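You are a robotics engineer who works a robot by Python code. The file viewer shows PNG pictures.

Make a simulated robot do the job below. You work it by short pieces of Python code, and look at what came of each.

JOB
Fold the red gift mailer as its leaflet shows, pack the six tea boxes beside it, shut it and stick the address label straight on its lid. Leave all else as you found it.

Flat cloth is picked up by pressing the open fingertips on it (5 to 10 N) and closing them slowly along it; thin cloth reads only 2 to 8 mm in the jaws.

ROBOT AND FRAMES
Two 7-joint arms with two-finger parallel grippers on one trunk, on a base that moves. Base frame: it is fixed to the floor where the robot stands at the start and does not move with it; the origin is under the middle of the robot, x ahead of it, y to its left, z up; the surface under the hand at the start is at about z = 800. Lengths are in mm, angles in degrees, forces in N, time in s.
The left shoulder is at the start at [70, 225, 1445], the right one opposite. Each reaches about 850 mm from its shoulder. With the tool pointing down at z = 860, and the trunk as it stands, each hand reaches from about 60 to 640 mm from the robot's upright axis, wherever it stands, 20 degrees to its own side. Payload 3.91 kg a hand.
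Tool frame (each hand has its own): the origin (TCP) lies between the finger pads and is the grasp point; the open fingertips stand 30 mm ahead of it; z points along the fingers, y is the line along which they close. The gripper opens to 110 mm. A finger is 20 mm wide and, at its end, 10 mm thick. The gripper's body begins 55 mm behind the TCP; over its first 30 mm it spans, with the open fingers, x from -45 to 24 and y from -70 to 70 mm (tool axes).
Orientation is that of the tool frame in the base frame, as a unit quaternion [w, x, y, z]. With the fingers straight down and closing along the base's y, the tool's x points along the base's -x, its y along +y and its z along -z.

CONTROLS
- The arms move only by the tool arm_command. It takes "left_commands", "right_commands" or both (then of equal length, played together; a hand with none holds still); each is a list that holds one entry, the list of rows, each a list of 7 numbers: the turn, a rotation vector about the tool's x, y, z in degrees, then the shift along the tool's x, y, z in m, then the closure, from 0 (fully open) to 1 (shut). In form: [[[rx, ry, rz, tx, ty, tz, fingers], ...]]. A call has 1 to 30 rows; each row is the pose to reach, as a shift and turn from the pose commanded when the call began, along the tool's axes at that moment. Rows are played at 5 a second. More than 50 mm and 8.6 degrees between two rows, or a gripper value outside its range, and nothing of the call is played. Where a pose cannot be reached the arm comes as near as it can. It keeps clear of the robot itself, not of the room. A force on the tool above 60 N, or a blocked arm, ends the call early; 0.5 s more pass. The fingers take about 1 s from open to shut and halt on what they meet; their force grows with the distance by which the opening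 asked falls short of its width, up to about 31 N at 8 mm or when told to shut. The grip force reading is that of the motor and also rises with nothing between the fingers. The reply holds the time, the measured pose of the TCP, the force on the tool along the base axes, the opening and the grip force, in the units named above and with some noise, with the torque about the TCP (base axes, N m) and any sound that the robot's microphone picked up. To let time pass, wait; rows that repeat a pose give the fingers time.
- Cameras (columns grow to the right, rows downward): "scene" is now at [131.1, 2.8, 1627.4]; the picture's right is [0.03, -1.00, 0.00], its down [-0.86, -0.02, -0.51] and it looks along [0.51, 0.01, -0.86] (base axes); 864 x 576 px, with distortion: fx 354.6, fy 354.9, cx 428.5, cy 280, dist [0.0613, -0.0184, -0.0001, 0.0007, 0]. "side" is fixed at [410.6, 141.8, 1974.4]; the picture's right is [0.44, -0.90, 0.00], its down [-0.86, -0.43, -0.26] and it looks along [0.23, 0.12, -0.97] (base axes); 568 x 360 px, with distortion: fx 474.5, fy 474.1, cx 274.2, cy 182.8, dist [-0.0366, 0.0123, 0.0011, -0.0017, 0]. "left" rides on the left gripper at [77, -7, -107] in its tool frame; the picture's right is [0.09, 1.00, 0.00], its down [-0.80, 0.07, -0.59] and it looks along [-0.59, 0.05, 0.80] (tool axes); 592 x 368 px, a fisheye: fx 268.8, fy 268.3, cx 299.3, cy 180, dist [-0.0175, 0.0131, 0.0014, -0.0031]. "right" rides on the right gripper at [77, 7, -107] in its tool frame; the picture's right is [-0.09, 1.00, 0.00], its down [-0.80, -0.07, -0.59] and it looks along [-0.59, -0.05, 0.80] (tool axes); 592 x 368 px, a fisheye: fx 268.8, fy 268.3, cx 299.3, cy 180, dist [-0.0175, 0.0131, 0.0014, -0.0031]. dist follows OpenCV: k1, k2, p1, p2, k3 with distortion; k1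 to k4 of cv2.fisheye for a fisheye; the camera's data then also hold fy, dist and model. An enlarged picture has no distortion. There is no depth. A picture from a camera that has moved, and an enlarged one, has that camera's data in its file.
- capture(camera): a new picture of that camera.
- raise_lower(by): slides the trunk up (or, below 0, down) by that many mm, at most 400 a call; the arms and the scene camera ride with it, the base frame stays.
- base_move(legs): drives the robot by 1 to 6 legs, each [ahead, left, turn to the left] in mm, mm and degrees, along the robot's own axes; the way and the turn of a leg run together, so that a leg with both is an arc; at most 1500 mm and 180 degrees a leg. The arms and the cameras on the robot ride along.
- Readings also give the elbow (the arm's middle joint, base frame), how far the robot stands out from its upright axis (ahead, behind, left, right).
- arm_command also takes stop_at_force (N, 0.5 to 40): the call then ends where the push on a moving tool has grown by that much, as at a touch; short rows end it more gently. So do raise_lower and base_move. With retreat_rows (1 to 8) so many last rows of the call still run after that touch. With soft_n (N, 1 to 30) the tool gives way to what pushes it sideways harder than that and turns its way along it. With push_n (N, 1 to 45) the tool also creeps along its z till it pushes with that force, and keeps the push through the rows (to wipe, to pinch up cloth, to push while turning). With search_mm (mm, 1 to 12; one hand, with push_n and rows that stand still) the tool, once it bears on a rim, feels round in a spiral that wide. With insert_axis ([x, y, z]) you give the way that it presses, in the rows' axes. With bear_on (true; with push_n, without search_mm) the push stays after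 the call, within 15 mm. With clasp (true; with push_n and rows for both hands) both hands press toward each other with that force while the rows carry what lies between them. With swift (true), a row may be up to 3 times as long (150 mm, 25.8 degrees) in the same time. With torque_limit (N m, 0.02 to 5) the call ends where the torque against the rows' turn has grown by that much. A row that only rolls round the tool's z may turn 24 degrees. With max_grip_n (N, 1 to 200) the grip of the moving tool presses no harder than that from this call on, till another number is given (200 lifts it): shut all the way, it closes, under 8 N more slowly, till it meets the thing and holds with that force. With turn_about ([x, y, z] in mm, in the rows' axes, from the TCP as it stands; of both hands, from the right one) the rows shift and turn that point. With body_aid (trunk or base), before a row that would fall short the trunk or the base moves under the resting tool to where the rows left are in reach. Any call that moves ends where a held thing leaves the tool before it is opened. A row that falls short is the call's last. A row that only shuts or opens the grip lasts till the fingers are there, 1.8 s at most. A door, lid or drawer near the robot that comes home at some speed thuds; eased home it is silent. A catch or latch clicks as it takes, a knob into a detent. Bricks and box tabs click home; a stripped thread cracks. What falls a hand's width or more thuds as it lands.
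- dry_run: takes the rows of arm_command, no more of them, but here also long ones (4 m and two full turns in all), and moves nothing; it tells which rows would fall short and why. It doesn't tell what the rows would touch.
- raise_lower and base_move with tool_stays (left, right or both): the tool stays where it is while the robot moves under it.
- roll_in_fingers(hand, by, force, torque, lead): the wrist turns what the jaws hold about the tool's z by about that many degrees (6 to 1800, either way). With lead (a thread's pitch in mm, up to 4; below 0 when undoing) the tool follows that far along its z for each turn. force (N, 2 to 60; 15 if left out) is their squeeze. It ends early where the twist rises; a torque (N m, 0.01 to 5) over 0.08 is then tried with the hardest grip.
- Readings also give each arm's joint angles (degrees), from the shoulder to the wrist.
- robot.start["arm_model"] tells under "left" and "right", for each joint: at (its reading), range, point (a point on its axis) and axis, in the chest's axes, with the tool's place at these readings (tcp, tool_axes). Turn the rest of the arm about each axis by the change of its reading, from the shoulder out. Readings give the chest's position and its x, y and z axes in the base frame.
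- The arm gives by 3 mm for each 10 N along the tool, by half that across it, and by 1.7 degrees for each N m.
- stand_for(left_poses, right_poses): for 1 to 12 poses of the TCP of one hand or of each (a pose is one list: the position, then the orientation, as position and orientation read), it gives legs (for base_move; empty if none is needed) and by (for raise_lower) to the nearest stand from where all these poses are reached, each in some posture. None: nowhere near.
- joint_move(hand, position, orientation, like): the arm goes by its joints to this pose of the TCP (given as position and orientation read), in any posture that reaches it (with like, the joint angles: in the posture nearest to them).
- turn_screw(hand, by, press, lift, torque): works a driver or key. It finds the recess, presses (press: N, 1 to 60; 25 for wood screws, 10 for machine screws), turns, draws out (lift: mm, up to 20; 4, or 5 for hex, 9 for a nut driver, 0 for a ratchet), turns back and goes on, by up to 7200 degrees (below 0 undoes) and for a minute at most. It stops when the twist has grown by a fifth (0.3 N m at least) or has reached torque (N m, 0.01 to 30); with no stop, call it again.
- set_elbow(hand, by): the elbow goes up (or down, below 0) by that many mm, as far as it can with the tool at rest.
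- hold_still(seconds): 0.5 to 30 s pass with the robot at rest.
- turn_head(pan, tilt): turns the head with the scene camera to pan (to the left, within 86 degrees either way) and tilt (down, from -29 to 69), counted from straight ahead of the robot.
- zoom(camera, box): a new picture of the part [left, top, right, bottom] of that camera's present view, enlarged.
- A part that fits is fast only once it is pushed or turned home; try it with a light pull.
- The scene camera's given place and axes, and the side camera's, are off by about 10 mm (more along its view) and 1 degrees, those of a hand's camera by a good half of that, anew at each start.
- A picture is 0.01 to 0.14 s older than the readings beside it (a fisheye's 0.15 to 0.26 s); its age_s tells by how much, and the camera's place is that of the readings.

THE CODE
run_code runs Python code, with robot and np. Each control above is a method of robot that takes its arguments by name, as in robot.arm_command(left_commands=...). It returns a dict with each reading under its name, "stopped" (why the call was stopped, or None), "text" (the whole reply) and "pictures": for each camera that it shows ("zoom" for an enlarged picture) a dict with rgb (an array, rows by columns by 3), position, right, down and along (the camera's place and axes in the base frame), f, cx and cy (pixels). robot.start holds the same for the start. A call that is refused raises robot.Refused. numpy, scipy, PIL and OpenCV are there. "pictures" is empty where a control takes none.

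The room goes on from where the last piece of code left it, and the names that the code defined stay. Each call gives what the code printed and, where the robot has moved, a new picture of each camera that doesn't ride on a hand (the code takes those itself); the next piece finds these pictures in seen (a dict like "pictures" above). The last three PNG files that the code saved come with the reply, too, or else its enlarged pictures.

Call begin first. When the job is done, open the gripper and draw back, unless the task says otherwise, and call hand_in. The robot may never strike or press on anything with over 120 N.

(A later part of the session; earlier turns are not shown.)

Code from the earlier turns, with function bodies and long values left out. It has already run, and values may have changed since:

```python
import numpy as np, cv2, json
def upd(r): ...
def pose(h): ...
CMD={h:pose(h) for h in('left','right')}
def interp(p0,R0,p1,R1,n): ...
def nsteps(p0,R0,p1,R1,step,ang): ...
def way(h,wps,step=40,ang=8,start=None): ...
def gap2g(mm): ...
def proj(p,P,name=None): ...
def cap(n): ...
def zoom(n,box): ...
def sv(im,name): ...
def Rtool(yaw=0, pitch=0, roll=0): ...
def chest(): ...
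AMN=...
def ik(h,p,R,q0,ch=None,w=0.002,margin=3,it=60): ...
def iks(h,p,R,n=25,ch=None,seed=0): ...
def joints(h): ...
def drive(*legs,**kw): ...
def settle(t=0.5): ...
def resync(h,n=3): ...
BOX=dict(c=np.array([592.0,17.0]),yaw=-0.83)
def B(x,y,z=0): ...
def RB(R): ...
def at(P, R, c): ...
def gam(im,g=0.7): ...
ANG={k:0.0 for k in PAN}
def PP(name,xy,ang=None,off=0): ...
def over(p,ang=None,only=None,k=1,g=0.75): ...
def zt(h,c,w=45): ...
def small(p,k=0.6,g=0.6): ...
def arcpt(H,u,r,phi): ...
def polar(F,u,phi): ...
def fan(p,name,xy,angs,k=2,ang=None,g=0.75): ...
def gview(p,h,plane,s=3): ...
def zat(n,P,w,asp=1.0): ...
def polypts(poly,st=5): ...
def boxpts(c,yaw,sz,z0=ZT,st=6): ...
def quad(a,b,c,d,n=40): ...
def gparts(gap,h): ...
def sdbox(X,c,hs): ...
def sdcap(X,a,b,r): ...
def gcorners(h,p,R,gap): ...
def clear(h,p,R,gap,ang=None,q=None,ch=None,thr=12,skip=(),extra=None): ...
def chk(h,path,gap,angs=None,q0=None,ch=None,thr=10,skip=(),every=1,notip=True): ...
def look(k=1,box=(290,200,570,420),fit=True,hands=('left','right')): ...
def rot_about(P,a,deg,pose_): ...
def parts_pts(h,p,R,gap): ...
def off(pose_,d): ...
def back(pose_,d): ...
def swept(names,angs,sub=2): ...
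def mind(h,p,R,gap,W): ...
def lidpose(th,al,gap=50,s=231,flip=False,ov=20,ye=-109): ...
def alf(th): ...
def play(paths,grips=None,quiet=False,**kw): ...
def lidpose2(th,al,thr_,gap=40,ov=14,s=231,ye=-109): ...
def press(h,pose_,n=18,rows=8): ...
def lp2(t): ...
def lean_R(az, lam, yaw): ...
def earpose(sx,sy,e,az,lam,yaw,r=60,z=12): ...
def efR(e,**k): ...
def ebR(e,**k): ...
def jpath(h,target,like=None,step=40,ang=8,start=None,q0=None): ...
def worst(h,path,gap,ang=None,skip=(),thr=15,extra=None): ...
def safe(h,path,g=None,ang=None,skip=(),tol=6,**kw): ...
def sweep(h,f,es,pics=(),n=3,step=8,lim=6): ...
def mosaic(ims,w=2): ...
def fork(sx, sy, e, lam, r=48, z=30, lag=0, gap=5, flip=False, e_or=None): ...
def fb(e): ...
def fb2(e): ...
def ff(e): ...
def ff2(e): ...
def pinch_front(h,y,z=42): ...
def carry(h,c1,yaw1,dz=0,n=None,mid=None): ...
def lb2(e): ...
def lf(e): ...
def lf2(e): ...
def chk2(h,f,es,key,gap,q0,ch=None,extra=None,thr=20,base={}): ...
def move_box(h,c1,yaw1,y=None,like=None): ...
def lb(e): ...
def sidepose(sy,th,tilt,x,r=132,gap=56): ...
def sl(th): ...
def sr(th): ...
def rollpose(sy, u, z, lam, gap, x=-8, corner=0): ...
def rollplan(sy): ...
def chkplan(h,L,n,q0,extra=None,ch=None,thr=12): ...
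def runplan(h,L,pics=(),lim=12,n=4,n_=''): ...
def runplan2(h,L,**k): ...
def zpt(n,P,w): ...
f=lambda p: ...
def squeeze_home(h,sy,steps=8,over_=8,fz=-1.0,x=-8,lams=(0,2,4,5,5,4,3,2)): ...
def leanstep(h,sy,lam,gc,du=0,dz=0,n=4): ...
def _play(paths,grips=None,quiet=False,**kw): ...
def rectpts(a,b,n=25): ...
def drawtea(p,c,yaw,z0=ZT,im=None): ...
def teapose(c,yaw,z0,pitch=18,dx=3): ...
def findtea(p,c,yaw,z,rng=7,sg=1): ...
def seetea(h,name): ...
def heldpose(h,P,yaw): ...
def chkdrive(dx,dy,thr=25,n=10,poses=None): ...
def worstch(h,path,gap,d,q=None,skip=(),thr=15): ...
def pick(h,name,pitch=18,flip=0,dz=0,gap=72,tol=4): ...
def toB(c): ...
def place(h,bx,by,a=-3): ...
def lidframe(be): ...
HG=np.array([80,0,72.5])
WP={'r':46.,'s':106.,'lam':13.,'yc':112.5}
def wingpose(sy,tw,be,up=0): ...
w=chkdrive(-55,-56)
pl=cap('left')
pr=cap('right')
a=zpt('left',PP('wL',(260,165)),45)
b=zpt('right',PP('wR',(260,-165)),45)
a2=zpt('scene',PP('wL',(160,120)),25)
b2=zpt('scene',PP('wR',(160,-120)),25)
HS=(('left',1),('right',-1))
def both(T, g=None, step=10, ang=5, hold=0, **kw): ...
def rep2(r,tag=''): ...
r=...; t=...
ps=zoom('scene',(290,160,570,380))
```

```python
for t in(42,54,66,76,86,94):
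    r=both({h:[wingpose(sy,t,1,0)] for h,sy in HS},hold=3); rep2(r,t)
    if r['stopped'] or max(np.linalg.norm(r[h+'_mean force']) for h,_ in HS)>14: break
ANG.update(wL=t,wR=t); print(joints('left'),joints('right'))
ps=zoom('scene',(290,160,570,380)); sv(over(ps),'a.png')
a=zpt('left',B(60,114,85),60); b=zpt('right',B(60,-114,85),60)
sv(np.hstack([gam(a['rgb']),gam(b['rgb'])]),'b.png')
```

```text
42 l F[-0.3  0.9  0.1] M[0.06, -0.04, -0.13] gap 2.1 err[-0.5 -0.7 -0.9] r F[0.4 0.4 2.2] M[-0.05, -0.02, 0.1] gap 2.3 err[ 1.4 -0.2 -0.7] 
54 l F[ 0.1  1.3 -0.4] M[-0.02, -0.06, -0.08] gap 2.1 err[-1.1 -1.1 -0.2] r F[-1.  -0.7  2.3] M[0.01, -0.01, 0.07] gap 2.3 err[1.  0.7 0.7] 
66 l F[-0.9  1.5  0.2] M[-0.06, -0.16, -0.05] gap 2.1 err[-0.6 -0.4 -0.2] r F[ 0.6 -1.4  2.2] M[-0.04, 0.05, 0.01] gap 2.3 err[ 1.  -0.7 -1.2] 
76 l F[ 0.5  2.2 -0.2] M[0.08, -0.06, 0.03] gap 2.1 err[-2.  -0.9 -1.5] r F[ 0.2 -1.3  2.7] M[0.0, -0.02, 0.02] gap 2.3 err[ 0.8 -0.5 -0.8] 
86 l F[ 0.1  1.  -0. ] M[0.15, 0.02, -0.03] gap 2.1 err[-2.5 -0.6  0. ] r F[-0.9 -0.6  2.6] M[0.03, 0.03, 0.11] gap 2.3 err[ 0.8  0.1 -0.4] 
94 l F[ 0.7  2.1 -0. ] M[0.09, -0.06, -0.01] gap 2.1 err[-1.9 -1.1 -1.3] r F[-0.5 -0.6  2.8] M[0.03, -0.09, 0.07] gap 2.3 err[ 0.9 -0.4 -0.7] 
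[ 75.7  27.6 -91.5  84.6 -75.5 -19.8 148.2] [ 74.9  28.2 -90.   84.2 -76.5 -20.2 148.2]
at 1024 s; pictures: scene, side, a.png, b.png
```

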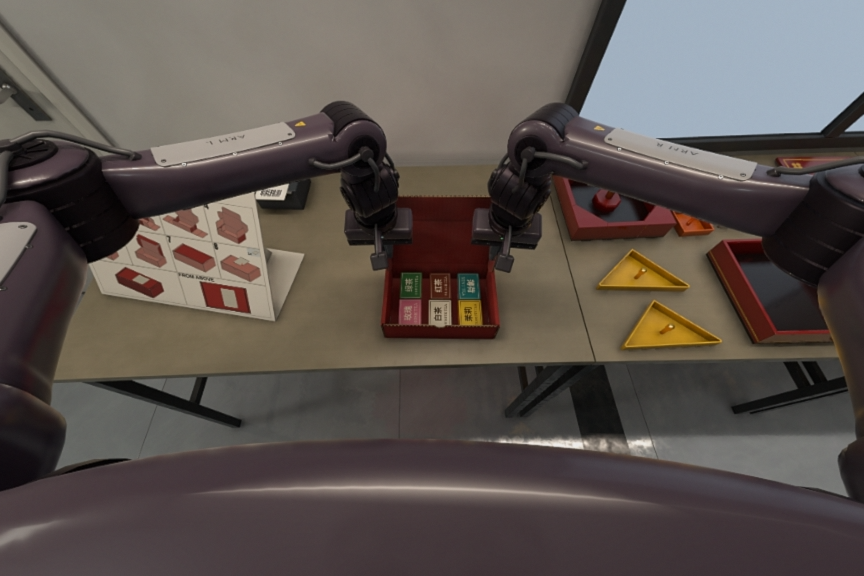

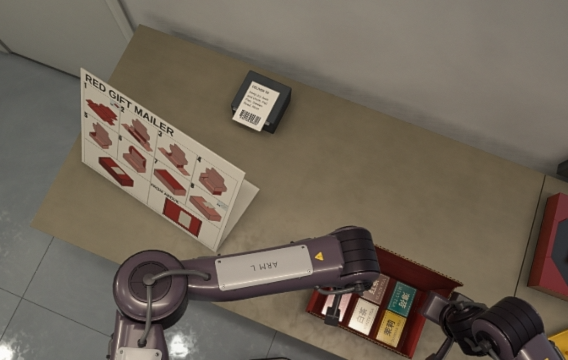

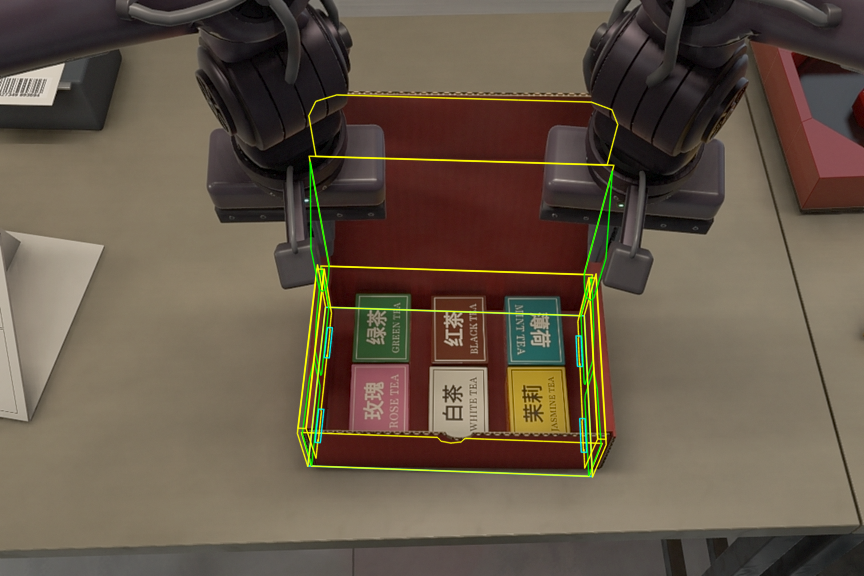

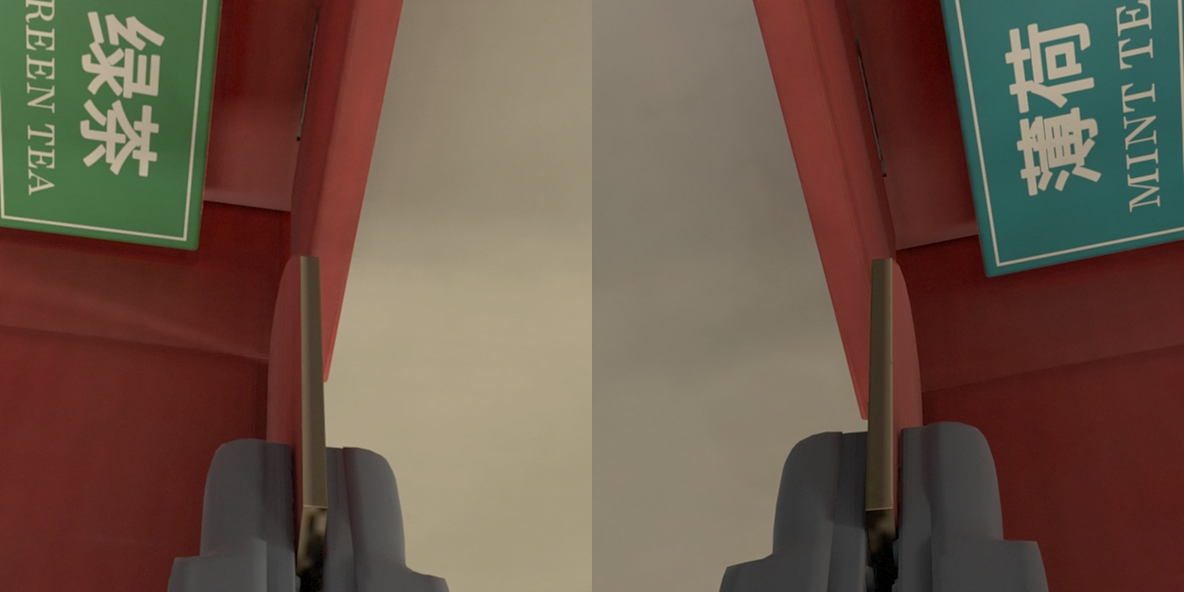

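```python
for b in(6,12,19,26,33,40):
    r=both({h:[wingpose(sy,94,b,0)] for h,sy in HS},hold=3,ang=4); rep2(r,b)
    if r['stopped'] or max(np.linalg.norm(r[h+'_mean force']) for h,_ in HS)>12: break
ANG.update(lid=b); print(joints('left'),joints('right'))
ps=zoom('scene',(290,180,570,400)); sv(over(ps),'a.png')
a=zpt('left',B(40,114,80),60); b2=zpt('right',B(40,-114,80),60)
sv(np.hstack([gam(a['rgb']),gam(b2['rgb'])]),'b.png')
```

```text
6 l F[ 0.2  0.  -0.3] M[0.23, -0.07, -0.08] gap 2.1 err[-0.5 -1.2  0.5] r F[-0.5 -0.6  1.4] M[0.02, 0.01, 0.07] gap 2.3 err[-0.4 -1.3 -0.1] 
12 l F[0.9 0.9 0.7] M[0.2, -0.1, 0.07] gap 2.1 err[-0.6 -1.9 -0.8] r F[-0.6 -1.3  0.8] M[0.03, 0.13, 0.02] gap 2.3 err[0.1 0.3 0.2] 
19 l F[1.1 0.1 2.1] M[0.27, -0.06, 0.04] gap 2.1 err[-2.3 -1.6  0.5] r F[-0.9 -0.6  1.3] M[0.11, 0.01, 0.11] gap 2.3 err[ 0.4 -1.2 -1.5] 
26 l F[1.6 1.  2.9] M[0.27, 0.09, 0.1] gap 2.1 err[-1.2 -3.2  0.5] r F[-1.4 -0.5  0.5] M[0.18, -0.13, 0.15] gap 2.3 err[ 0.   0.3 -0.2] 
33 l F[1.9 1.1 4.4] M[0.2, -0.2, 0.13] gap 2.1 err[-1.2 -1.3  1.1] r F[-1.3 -1.3  0.4] M[0.16, -0.13, 0.03] gap 2.3 err[-0.5  0.1 -0.7] 
40 l F[2.9 0.  4.3] M[0.29, -0.07, 0.16] gap 2.1 err[ 0.7 -0.5  0.8] r F[-1.1 -1.5  0.6] M[0.19, -0.49, 0.15] gap 2.3 err[-0.6  1.   0.9] 
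[  76.7   32.  -132.8  109.8   -4.6  -68.4  133.3] [  77.    32.2 -132.7  110.    -6.9  -68.6  136. ]
at 1031 s; pictures: scene, side, a.png, b.png
```

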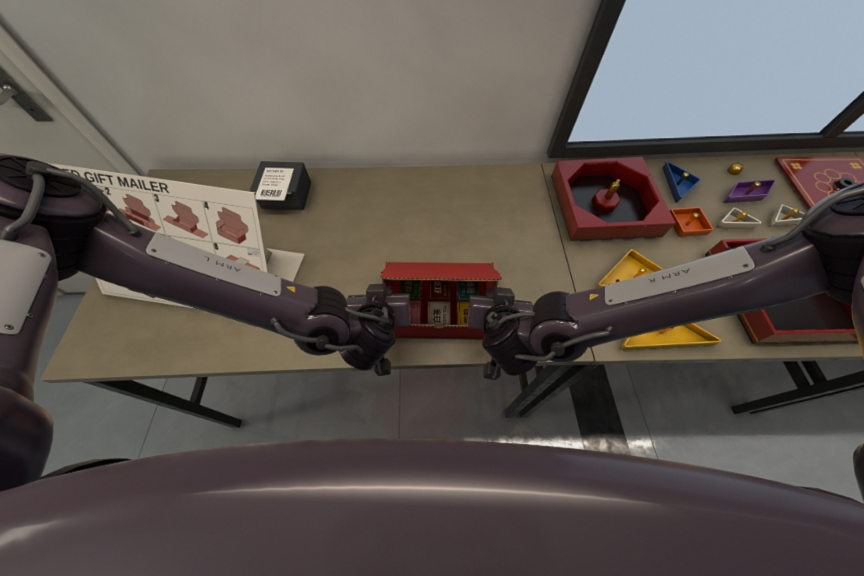

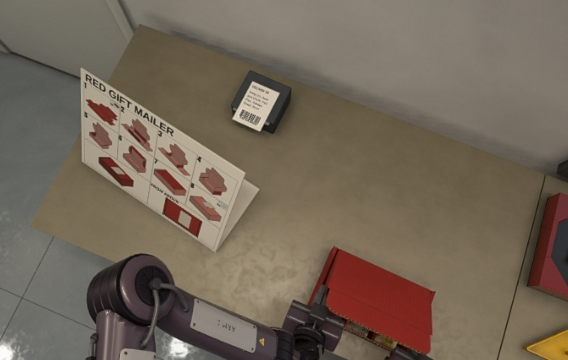

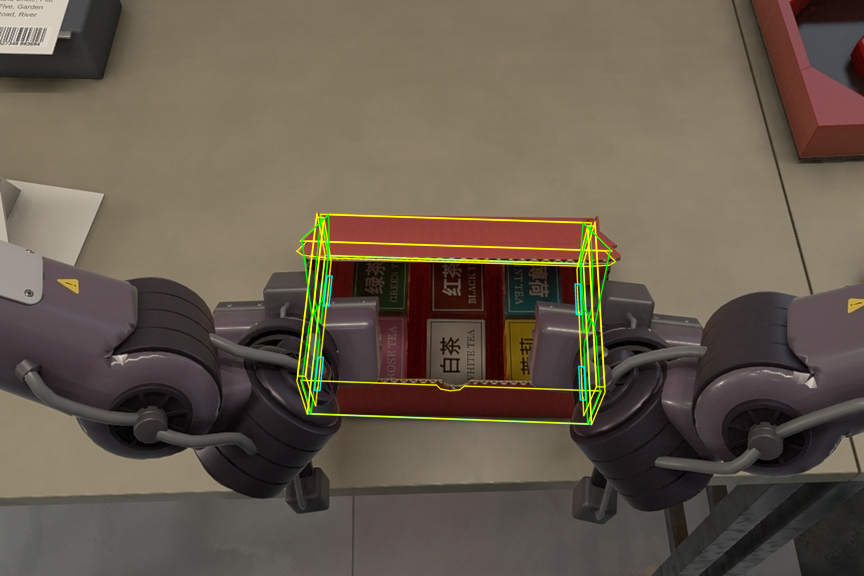

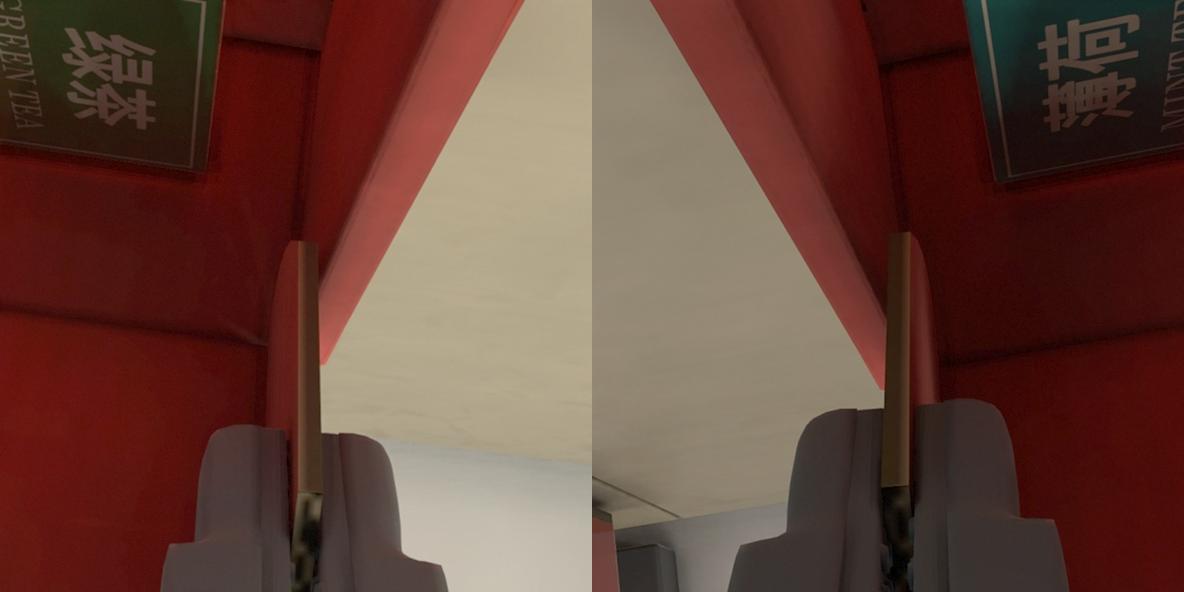

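```python
for h,sy in HS:
    print(ik(h,*wingpose(sy,94,46,0),joints(h)), ik(h,*off(wingpose(sy,94,46,45),[0,0,0]),joints(h)))
r=both({h:[wingpose(sy,93,46,0)] for h,sy in HS},hold=3,ang=3); rep2(r,46)
r=both({h:[wingpose(sy,92,46,0)] for h,sy in HS},g=gap2g(14),hold=6); rep2(r,'open')
ANG.update(lid=46,wL=90,wR=90)
ps=zoom('scene',(290,180,570,400)); sv(over(ps),'a.png')
a=zpt('left',B(40,114,80),60); b2=zpt('right',B(40,-114,80),60)
sv(np.hstack([gam(a['rgb']),gam(b2['rgb'])]),'b.png')
```

```text
(array([  76.3,   25.7, -144. ,  105.9,   18.5,  -72. ,  123.2]), np.float64(0.22736203293982551)) (array([  84.6,   18.3, -144. ,  114.6,  -25.3,  -78.7,  169. ]), np.float64(0.27625012054554765))
(array([  78.1,   23.6, -144. ,  106.2,    8.7,  -73.5,  133.8]), np.float64(0.2746419138048538)) (array([  82.7,   21.8, -144. ,  115.1,  -10.5,  -80. ,  153.2]), np.float64(0.16467687414320703))
46 l F[2.6 0.5 4.7] M[0.24, 0.08, 0.15] gap 2.1 err[-1.8 -1.7  1.2] r F[-1.8 -1.3  0. ] M[0.11, -0.5, 0.17] gap 2.3 err[-0.3 -0.  -0.1] 
open l F[ 0.1 -0.   0.3] M[0.0, -0.02, 0.05] gap 14.1 err[-1.9 -1.4 -1. ] r F[-0.1 -0.6  0.4] M[-0.01, 0.03, -0.01] gap 14.3 err[ 0.2  0.5 -0.3]
at 1035 s; pictures: scene, side, a.png, b.png
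```

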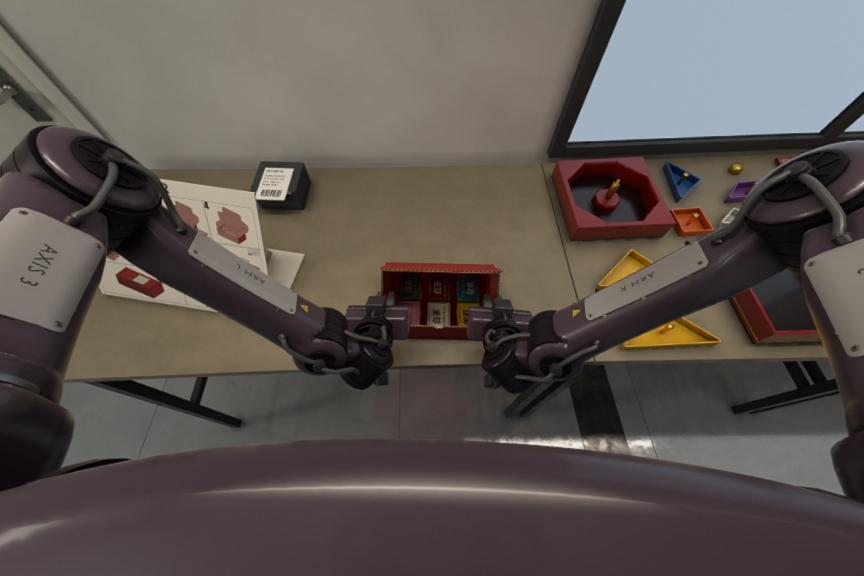

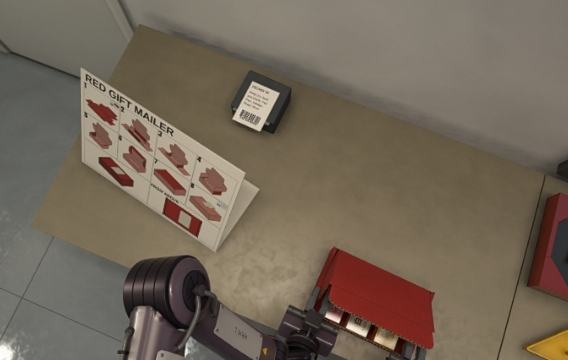

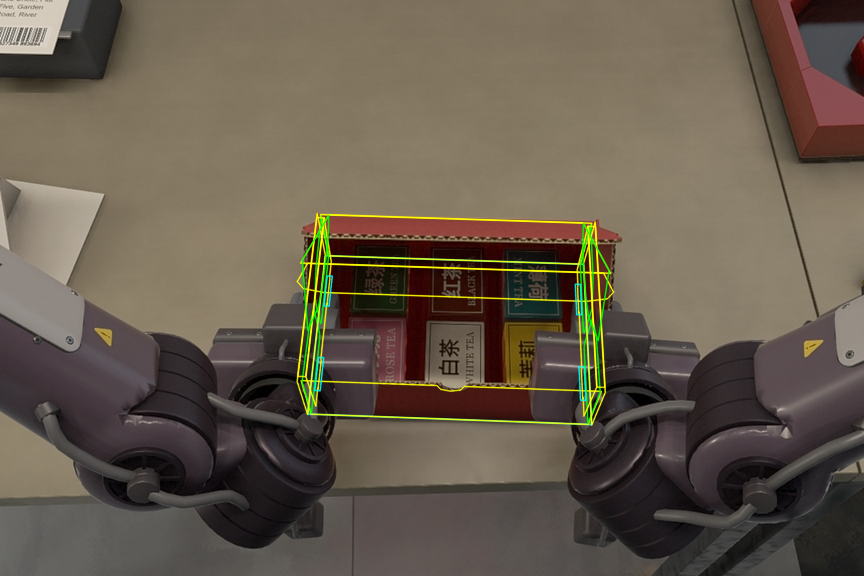

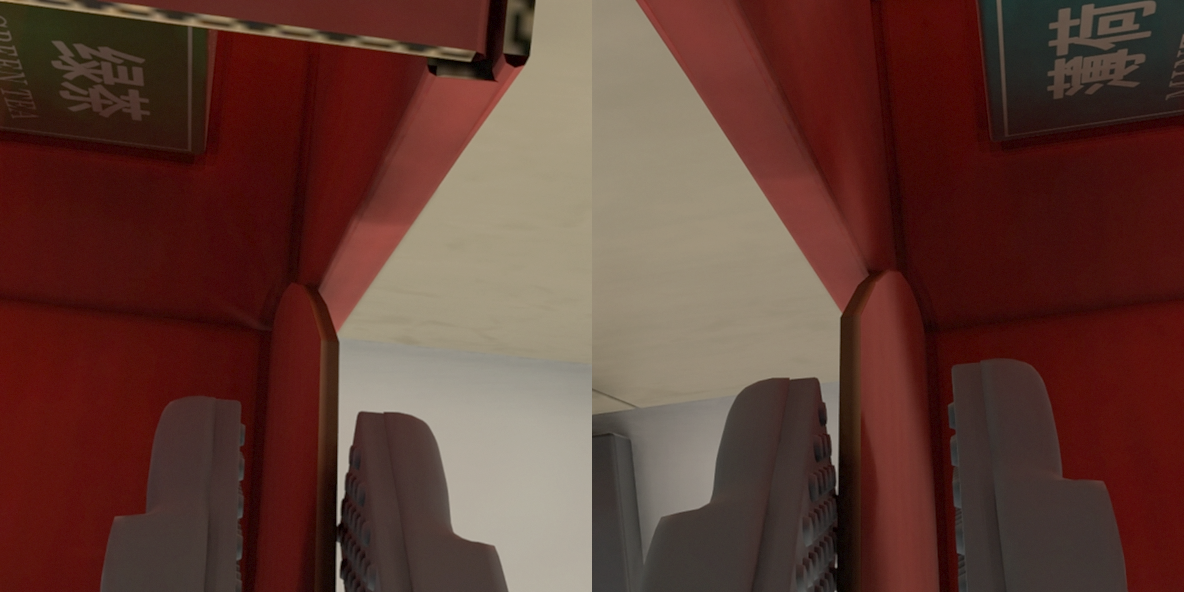

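```python
ANG.update(lid=33,wL=88,wR=88)
T={h:[off(wingpose(sy,92,46,0),[-25,0,8]),(wingpose(sy,92,46,0)[0]+[-60,0,20],Rtool(0,42)),(B(-150,sy*190,190),Rtool(-sy*25,25))] for h,sy in HS}
for h,sy in HS: print(worst(h,way(h,T[h],step=15),20,None,('wL','wR'),10))
r=both(T,g=gap2g(20),step=15,ang=6,hold=2); rep2(r); resync('left',2); resync('right',2)
ps=zoom('scene',(310,190,570,363)); sv(over(ps),'a.png')
pl=cap('left'); pr=cap('right'); sv(np.vstack([over(pl,k=1.5),over(pr,k=1.5)]),'b.png')
```

```text
([], np.float64(0.1339114960215825))
([], np.float64(0.13654149495022683))
 l F[ 0.  -0.1 -0. ] M[-0.02, 0.02, 0.0] gap 20.2 err[-0.7 -0.9 -1.3] r F[-0.1  0.   0.2] M[0.03, -0.03, -0.02] gap 20.3 err[ 0.1  0.3 -0.9]
at 1041 s; pictures: scene, side, a.png, b.png
```

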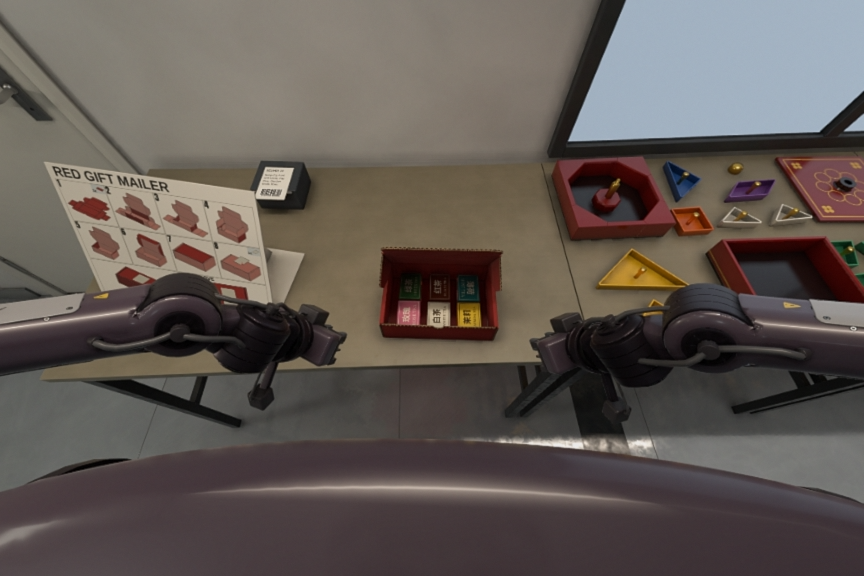

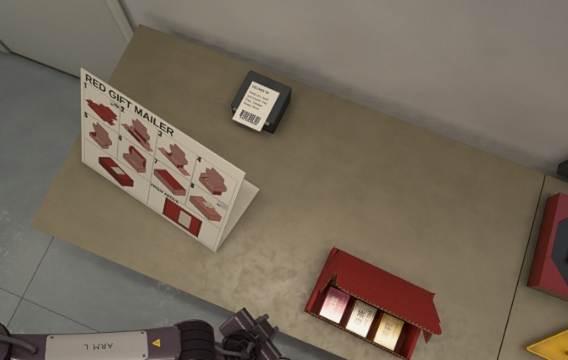

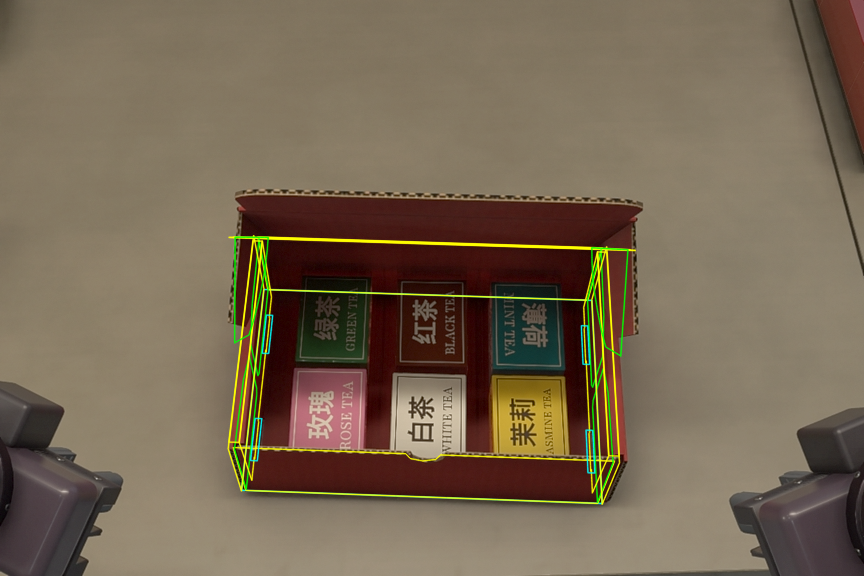

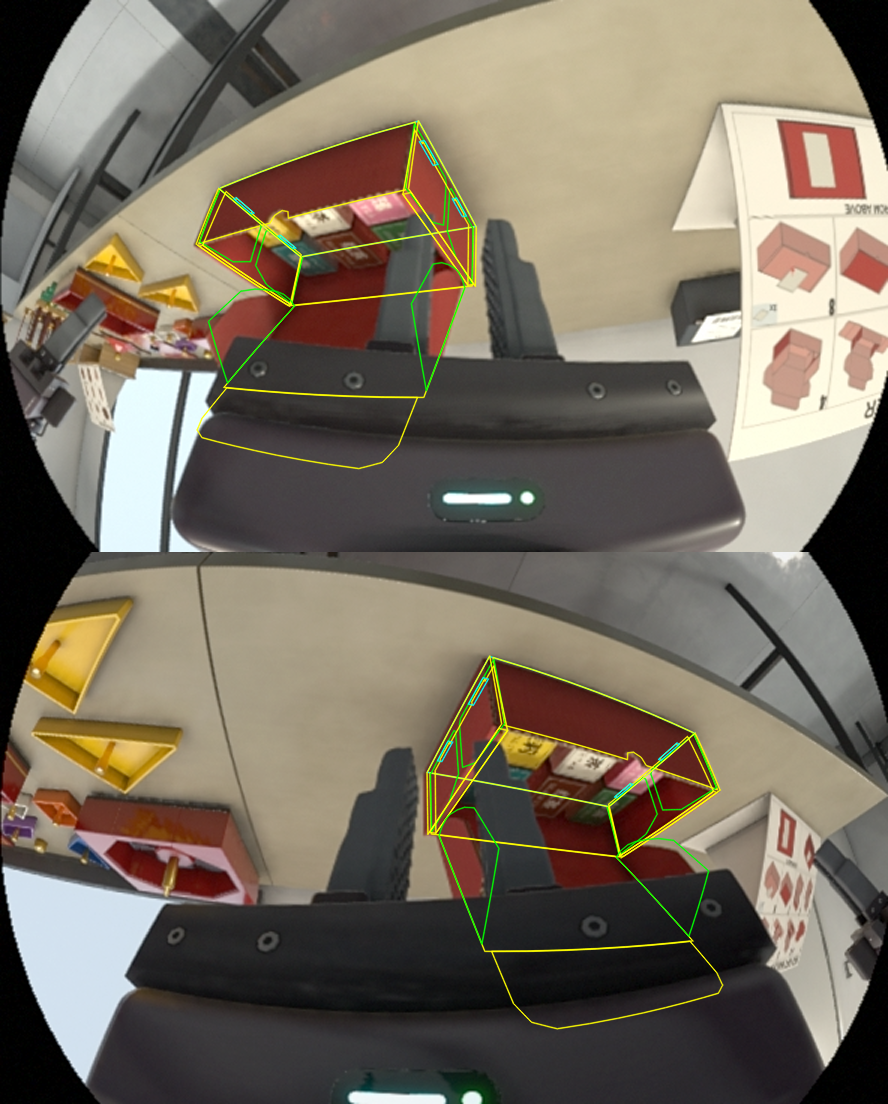

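```python
p0=ps; upd(robot.hold_still(seconds=5))
ps=zoom('scene',(310,190,570,363))
def rowedge(p,u=430):
    g=p['rgb'][150:260,u-60:u+60].astype(float).mean(1); red=g[:,0]-g[:,1]; return 150+np.argmax(red>red[:10].mean()+15)
print(rowedge(p0),rowedge(ps))
for b in(20,22,24,26,28): print(b,proj(ps,PP('flap',(374,0),{'lid':b})))
ANG.update(lid=24,wL=82,wR=82)
sv(over(ps),'a.png')
a=zpt('side',B(20,0,120),190); sv(over(a),'b.png')
```

```text
200 200
20 [[434.4 146.4]]
22 [[433.9 161. ]]
24 [[433.5 175.8]]
26 [[433.  190.7]]
28 [[432.5 205.8]]
Traceback (most recent call last):
  File "code125", line 9, in <module>
    a=zpt('side',B(20,0,120),190); sv(over(a),'b.png')
  File "code76", line 4, in zpt
    u=np.clip(uv[0],w,W_-w); v=np.clip(uv[1],w,H_-w); return zoom(n,[u-w,v-w,u+w,v+w])
                                                             ~~~~^^^^^^^^^^^^^^^^^^^^^
  File "code5", line 42, in zoom
    p=robot.zoom(camera=n,box=[int(v) for v in box])['pictures']['zoom']; p['name']=n; return p
      ~~~~~~~~~~^^^^^^^^^^^^^^^^^^^^^^^^^^^^^^^^^^^^
Refused: -20 is not a number from 0 to 360
at 1046 s; pictures: scene, side, a.png
```

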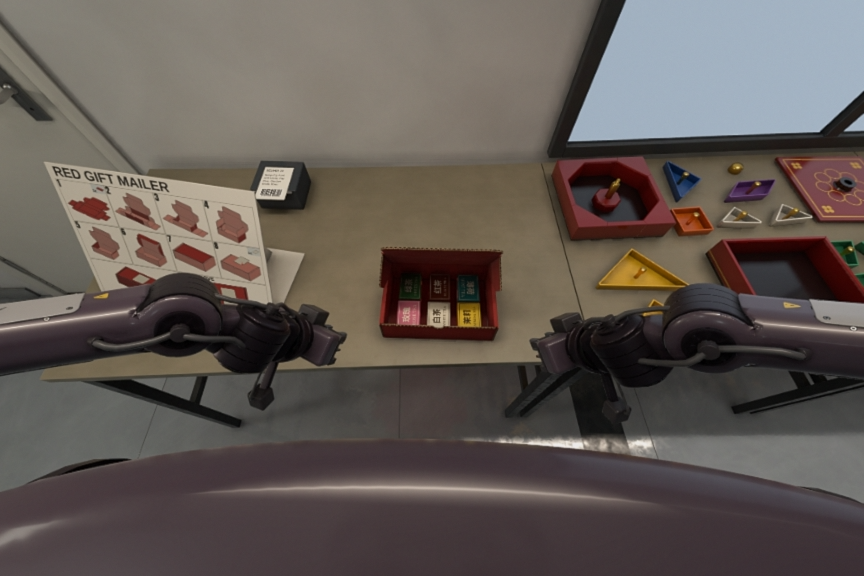

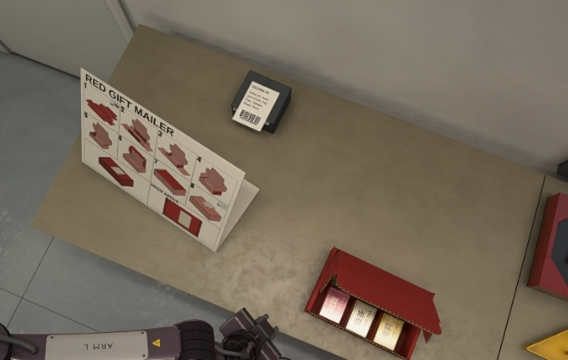

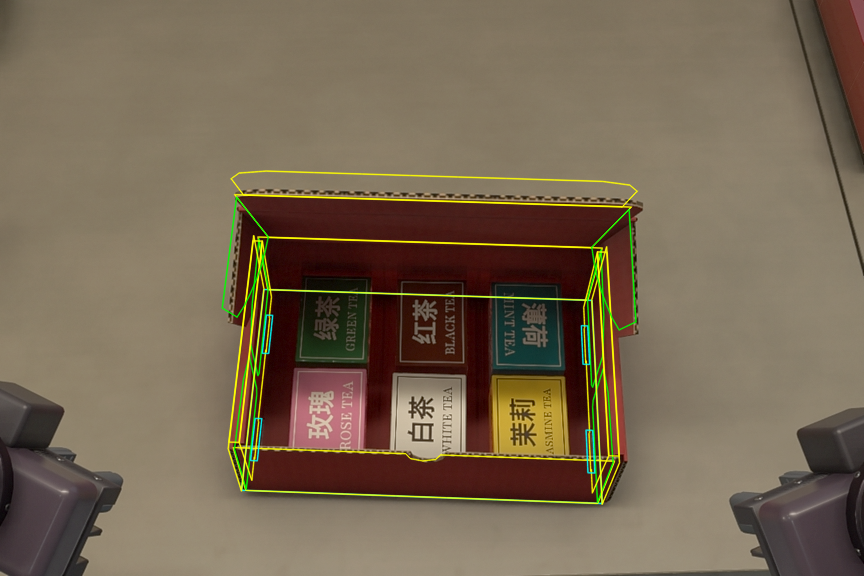

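```python
BOX['c']=np.array(BOX['c'],float)+[0.5,-2.5]; ANG.update(lid=27,wL=83,wR=83)
LL=154.5
def flappose(be,th,rho=42,ov=18,sg=1,gam_=0):
    s,n=lidframe(be); f,m=lidframe(be+th); g=np.radians(gam_); y=np.array([0,1.,0])
    zt=y*np.cos(g)-f*np.sin(g); xt=sg*(f*np.cos(g)+y*np.sin(g)); R=np.array([xt,np.cross(zt,xt),zt]).T
    P=HG+s*LL+f*rho+[0,-107.5,0]+zt*(ov-30)
    return (B(*P),RB(R))
seq=[(27,0,-45),(27,0,18),(36,0,18),(45,10,18),(45,30,18),(45,50,18),(45,70,18),(45,95,18)]
c0,A0=chest()
for d in([0,0,0],[100,0,0],[100,-80,0],[100,0,-100]):
  ch=(c0+d,A0)
  for sg in(1,-1):
    res=[]
    for mg,q,el in iks('right',*flappose(45,30,sg=sg),n=14,ch=ch)[:8]:
        qs=[];ok=True
        for part in(seq[4::-1],seq[4:]):
            qq=q
            for be,th,ov in part:
                qq,e=ik('right',*flappose(be,th,ov=ov,sg=sg),qq,ch); qs.append(qq); ok&=e<1
        qs=np.array(qs); m=np.min(np.minimum(qs-AMN['right']['rg'][:,0],AMN['right']['rg'][:,1]-qs))
        if ok: res.append((round(m),q.round(),el.round(),qs[4].round(),qs[-1].round()))
    res.sort(key=lambda a:-a[0])
    for a in res[:2]: print(d,sg,*a)
print(joints('right'))
```

```text
[0, 0, 0] 1 12 [ 29.  47. -60.  73. -43.  61. 118.] [ 209. -488. 1201.] [ 43.  45. -60.  58. -66.  68. 153.] [ 38.  43. -81.  63. -18.  69.  67.]
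[0, 0, 0] -1 35 [  50.   51. -106.   76.   24.   63.  -16.] [ 248. -500. 1250.] [ 52.  55. -92.  71.   4.  73.  27.] [  46.   38. -112.   56.   49.   67.  -62.]
[0, 0, 0] -1 30 [  52.   50. -110.   75.   30.   63.  -12.] [ 254. -497. 1252.] [ 53.  55. -95.  71.  11.  73.  32.] [  46.   37. -114.   54.   54.   66.  -57.]
[100, 0, 0] 1 8 [  7.  55. -47.  91. -41.  54. 114.] [ 230. -519. 1206.] [ 13.  56. -36.  85. -60.  59. 159.] [ 20.  53. -68.  81. -27.  61.  54.]
[100, 0, 0] 1 3 [ -4.  35. -14.  83. -81.  37.  93.] [ 198. -450. 1137.] [  9.  46. -20.  79. -81.  49. 147.] [  7.  39. -33.  71. -73.  47.  24.]
[100, 0, 0] -1 47 [ 31.  63. -86.  94.  -3.  58. -43.] [ 275. -538. 1254.] [ 32.  68. -72.  91. -16.  66.   6.] [  37.   55. -100.   82.   13.   62.  -99.]
[100, 0, 0] -1 28 [  8.  57. -50.  92. -38.  55. -64.] [ 233. -522. 1211.] [ 14.  58. -38.  86. -56.  60. -19.] [  21.   54.  -70.   82.  -24.   61. -124.]
[100, -80, 0] 1 5 [  7.  46. -47.  94. -40.  43. 115.] [ 233. -566. 1170.] [  9.  47. -32.  91. -57.  47. 164.] [ 18.  45. -65.  83. -27.  51.  55.]
[100, -80, 0] 1 3 [ -5.  22. -10.  85. -81.  23.  95.] [ 189. -469. 1105.] [  5.  33. -12.  85. -81.  33. 152.] [  3.  27. -25.  73. -73.  33.  26.]
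[100, -80, 0] -1 46 [ 22.  53. -73.  96. -15.  47. -50.] [ 273. -589. 1208.] [ 22.  58. -57.  95. -28.  54.   0.] [  31.   48.  -88.   85.   -1.   53. -109.]
[100, -80, 0] -1 46 [ 23.  54. -75.  96. -13.  48. -49.] [ 276. -590. 1210.] [ 23.  59. -59.  95. -26.  54.   1.] [  32.   48.  -90.   85.    1.   53. -107.]
[100, 0, -100] -1 32 [ -5.  65. -29. 111. -35.  50. -50.] [ 200. -549. 1150.] [  1.  65. -17. 104. -50.  58.   0.] [   9.   64.  -48.  102.  -30.   53. -117.]
[100, 0, -100] -1 32 [ -5.  65. -30. 111. -34.  50. -49.] [ 201. -549. 1151.] [  1.  65. -17. 104. -49.  58.   0.] [   9.   64.  -48.  102.  -29.   54. -117.]
[  85.5   68.9 -127.4  132.6  -30.4  -38.4  106.3]
at 1046 s; pictures: none, as the robot has not moved
```

```python
def backstop(d=0,lean=20,z=55,gap=100,yaw=180):
    R=Rtool(yaw,lean)   # yaw 180 & pitch>0: fingers point toward the robot
    # front lower edge of the fingertips touches the back wall's outer face
    loc=np.array([-10.,0,30]); 
    return at(B(81.6+d,0,z),RB(R),loc)
def vpose(be,th,a=35,rho=42,y=0,extra=0,tilt=None,sgn=1):
    s,n=lidframe(be); f,m=lidframe(be+th); C=HG+s*LL+[0,y,0]
    P1=C-s*a-n*1.4; P2=C+f*rho-m*1.4
    u=P2-P1; gap=np.linalg.norm(u); u/=gap
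    if tilt is not None: u=np.array([-np.cos(np.radians(tilt)),0,-np.sin(np.radians(tilt))])
    zt=np.array([-u[2],0,u[0]]); yt=u*sgn; R=np.array([np.cross(yt,zt),yt,zt]).T
    g=gap+extra
    p=P1+u*g/2-zt*30
    return (B(*p),RB(R)),g
for be,th in((33,60),(55,62),(55,106),(70,106)):
    T,g=vpose(be,th); print(be,th,T[0],T[1][:,2].round(2),T[1][:,0].round(2),round(g,1))
for d in([130,0,0],[180,0,0],[220,0,0],[180,0,-50]):
    ch=(c0+d,A0); print(d)
    q,e=ik('left',*backstop(),[70,30,-105,60,-50,20,-40],ch); print(' L',q.round(),round(e,1),clear('left',*backstop(),100,{'lid':30,'flap':60},q,ch,thr=15)[:6])
    q=np.array([70,50,-110,110,-50,-15,60.])
    for be,th in((33,60),(55,62),(55,106),(70,106)):
        T,g=vpose(be,th); q,e=ik('right',*T,q,ch); print(' R',be,th,q.round(),round(e,1))
    q=np.array([40,63,-86,94,-3,58,0.])
    for be,th in((27,0),(45,95)):
        q,e=ik('right',*flappose(be,th,sg=-1),q,ch); print(' F',be,th,q.round(),round(e,1))
```

```text
33 60 [ 523.7  -58.5 1014.3] [-0.4  0.  -0.9] [-0. -1.  0.] 68.2
55 62 [476.1 -58.2 972.2] [-0.  0. -1.] [-0. -1.  0.] 67.5
55 106 [474.7 -58.2 958.8] [ 0.4 -0.  -0.9] [-0. -1.  0.] 48.9
70 106 [456.7 -58.1 921.7] [ 0.6 -0.  -0.8] [-0. -1.  0.] 48.9
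[130, 0, 0]
 L [  69.  -20. -140.   22.  -65.   44.  -37.] 0.2 [(2.4, 'tip+', 'back'), (2.4, 'tip-', 'back'), (8.1, 'tip+', 'lid'), (8.1, 'tip-', 'lid')]
 R 33 60 [  82.   10. -104.   83.  -81.   18.   73.] 0.0
 R 55 62 [  79.   13. -109.  106.  -72.  -15.   92.] 0.1
 R 55 106 [  78.    4. -119.  112.  -76.  -45.  113.] 0.2
 R 70 106 [  77.  -20. -139.  104.  -81.  -52.  143.] 1.5
 F 27 0 [ 36.  67. -84. 100.  -4.  56.  12.] 0.0
 F 45 95 [  40.   56. -110.   86.   22.   60.  -96.] 0.0
[180, 0, 0]
 L [  69.   -6. -115.   46.  -71.   16.  -36.] 0.0 [(2.4, 'tip+', 'back'), (2.4, 'tip-', 'back'), (8.1, 'tip+', 'lid'), (8.1, 'tip-', 'lid')]
 R 33 60 [  79.   13. -101.   94.  -81.   12.   81.] 0.0
 R 55 62 [  76.   12. -109.  112.  -75.  -20.  100.] 0.1
 R 55 106 [  79.   -6. -124.  116.  -81.  -44.  129.] 0.0
 R 70 106 [  75.  -20. -140.  107.  -81.  -54.  145.] 28.5
 F 27 0 [ 32.  72. -86. 108.  -2.  54.   8.] 0.2
 F 45 95 [  36.   61. -109.   92.   18.   58. -105.] 0.0
[220, 0, 0]
 L [  69.    1. -112.   60.  -71.    9.  -29.] 0.0 [(2.4, 'tip+', 'back'), (2.4, 'tip-', 'back'), (8.1, 'tip+', 'lid'), (8.1, 'tip-', 'lid')]
 R 33 60 [  77.   15. -100.  102.  -80.    9.   87.] 0.0
 R 55 62 [  74.   10. -110.  117.  -77.  -23.  108.] 0.2
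 R 55 106 [  84.  -19. -130.  119.  -79.  -38.  145.] 0.0
 R 70 106 [  72.  -20. -141.  109.  -81.  -56.  146.] 49.8
 F 27 0 [ 29.  76. -88. 112.  -0.  53.   4.] 0.0
 F 45 95 [  32.   63. -109.   96.   16.   57. -111.] 0.0
[180, 0, -50]
 L [  75.   -1. -110.   58.  -75.   15.  -31.] 0.0 [(2.4, 'tip+', 'back'), (2.4, 'tip-', 'back'), (8.1, 'tip+', 'lid'), (8.1, 'tip-', 'lid')]
 R 33 60 [  87.   14. -101.  100.  -81.   19.   85.] 0.0
 R 55 62 [  85.   11. -107.  119.  -76.  -12.  107.] 0.1
 R 55 106 [  92.  -10. -121.  124.  -81.  -33.  137.] 0.0
 R 70 106 [  87.  -20. -135.  118.  -81.  -47.  148.] 39.6
 F 27 0 [ 34.  79. -84. 116.  -2.  52.  12.] 0.0
 F 45 95 [  36.   69. -102.  104.    9.   55. -109.] 0.0
at 1046 s; pictures: none, as the robot has not moved
```

```python
def margin(h,q): return np.min(np.minimum(q-AMN[h]['rg'][:,0],AMN[h]['rg'][:,1]-q))
for d in([150,0,0],[170,30,0],[170,60,0],[200,60,0],[170,30,-40],[170,30,40]):
    ch=(c0+d,A0); T=off(backstop(lean=16),[0,-5,0])
    q,e=ik('left',*T,[70,30,-105,60,-50,20,-40],ch); s=' L %s %.0f'%(q.round(),e)
    q=np.array([60,50,-90,110,-50,-15,60.]); s2=''
    for be,th,tl in((33,60,0),(57,62,None),(57,106,None),(68,106,None)):
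        T,g=vpose(be,th,a=50,y=-35,tilt=tl); q,e=ik('right',*T,q,ch); s2+=' %.0f/%.0f'%(e,margin('right',q))
    print(d,s,'R',s2,q.round())
```

```text
[150, 0, 0]  L [  70.   -8. -116.   41.  -70.   16.  -37.] 0 R  0/3 0/5 0/7 0/7 [  65.   15. -115.  113.  -77.  -59.  103.]
[170, 30, 0]  L [  69.  -11. -114.   42.  -70.   14.  -34.] 0 R  0/3 0/5 0/7 0/7 [  62.   21. -116.  118.  -77.  -64.  102.]
[170, 60, 0]  L [  67.  -19. -117.   30.  -71.   18.  -36.] 0 R  0/3 0/5 0/9 0/18 [  61.   31. -115.  123.  -66.  -67.   88.]
[200, 60, 0]  L [  68.  -13. -113.   46.  -70.   10.  -29.] 0 R  0/3 0/6 0/7 0/7 [  59.   27. -117.  124.  -77.  -70.  102.]
[170, 30, -40]  L [  74.   -7. -111.   52.  -73.   12.  -30.] 0 R  0/4 0/6 0/5 0/3 [  78.   10. -124.  125.  -81.  -52.  123.]
[170, 30, 40]  L [  63.  -18. -121.   26.  -67.   19.  -39.] 0 R  0/5 0/7 0/14 0/29 [  57.   26. -117.  113.  -55.  -68.   79.]
at 1046 s; pictures: none, as the robot has not moved
```

```python
safe('right',way('right',[(B(-130,-270,230),Rtool(45,30))],step=30),g=gap2g(30),quiet=True)
safe('left',way('left',[(B(-110,215,230),Rtool(-50,15))],step=30),quiet=True); settle()
w=chkdrive(170,20); print(w); assert not w
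drive([170,20,0]); resync('right',2); resync('left',2)
T=flappose(27,0,ov=-50,sg=-1)
q,e=ik('right',*T,[32,72,-86,108,-2,54,8]); print(q,e,joints('right'))
pa=jpath('right',T,like=q,step=30,ang=7); print(len(pa),worst('right',pa,30,thr=25))
```

```text
{}
t=1052.3 | L p=[587.6, 178.0, 1027.8] F=[-0.4, 0.3, 1.2] gap=20.2 gf=0.1 | R p=[566.1, -306.8, 1028.9] F=[-0.3, 0.0, 0.2] gap=30.3 gf=0.0
[189.7, -35.5, 0.2]
[ 32.4  78.1 -85.2  99.7  -1.8  68.2   8.5] 0.22771864036678124 [  83.8   93.3 -114.6  128.5  -35.5   -8.9   68.8]
14 ([], np.float64(0.020515480603616063))
at 1054 s; pictures: scene, side
```

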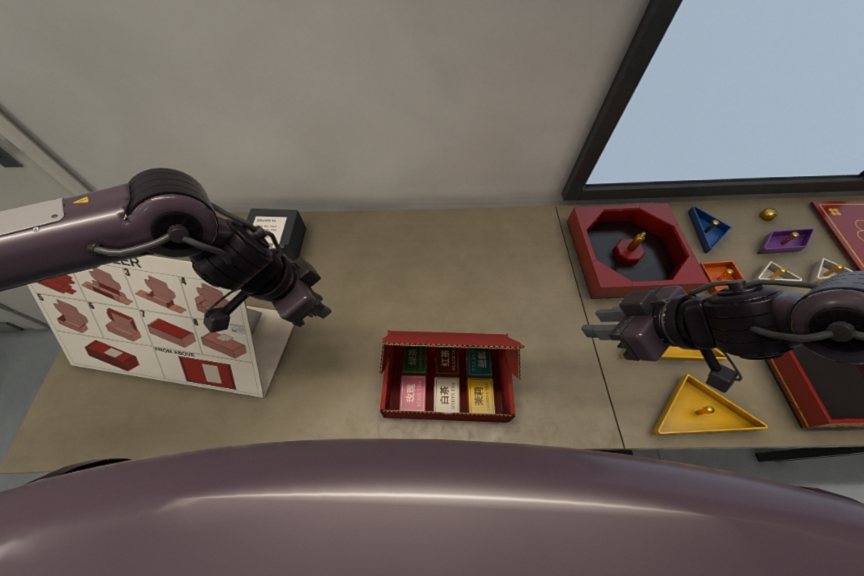

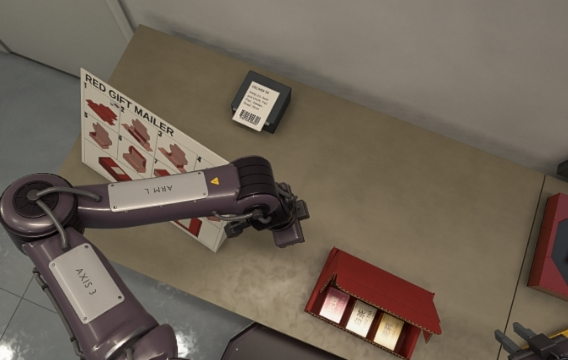

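```python
safe('right',pa,quiet=True,tol=15); resync('right',3); print(joints('right'))
a=cap('right'); z=zpt('right',PP('flap',(300,-112)),95)
sv(over(a,k=1.5),'a.png'); sv(np.hstack([gam(z['rgb']),over(z,only=('lid','flap','wR'))]),'b.png')
ps=zoom('scene',(350,300,560,440)); sv(over(ps),'c.png')
```

```text
[  59.4   77.  -120.    99.8   18.7   67.5   20.5]
at 1059 s; pictures: scene, side, a.png, b.png, c.png
```

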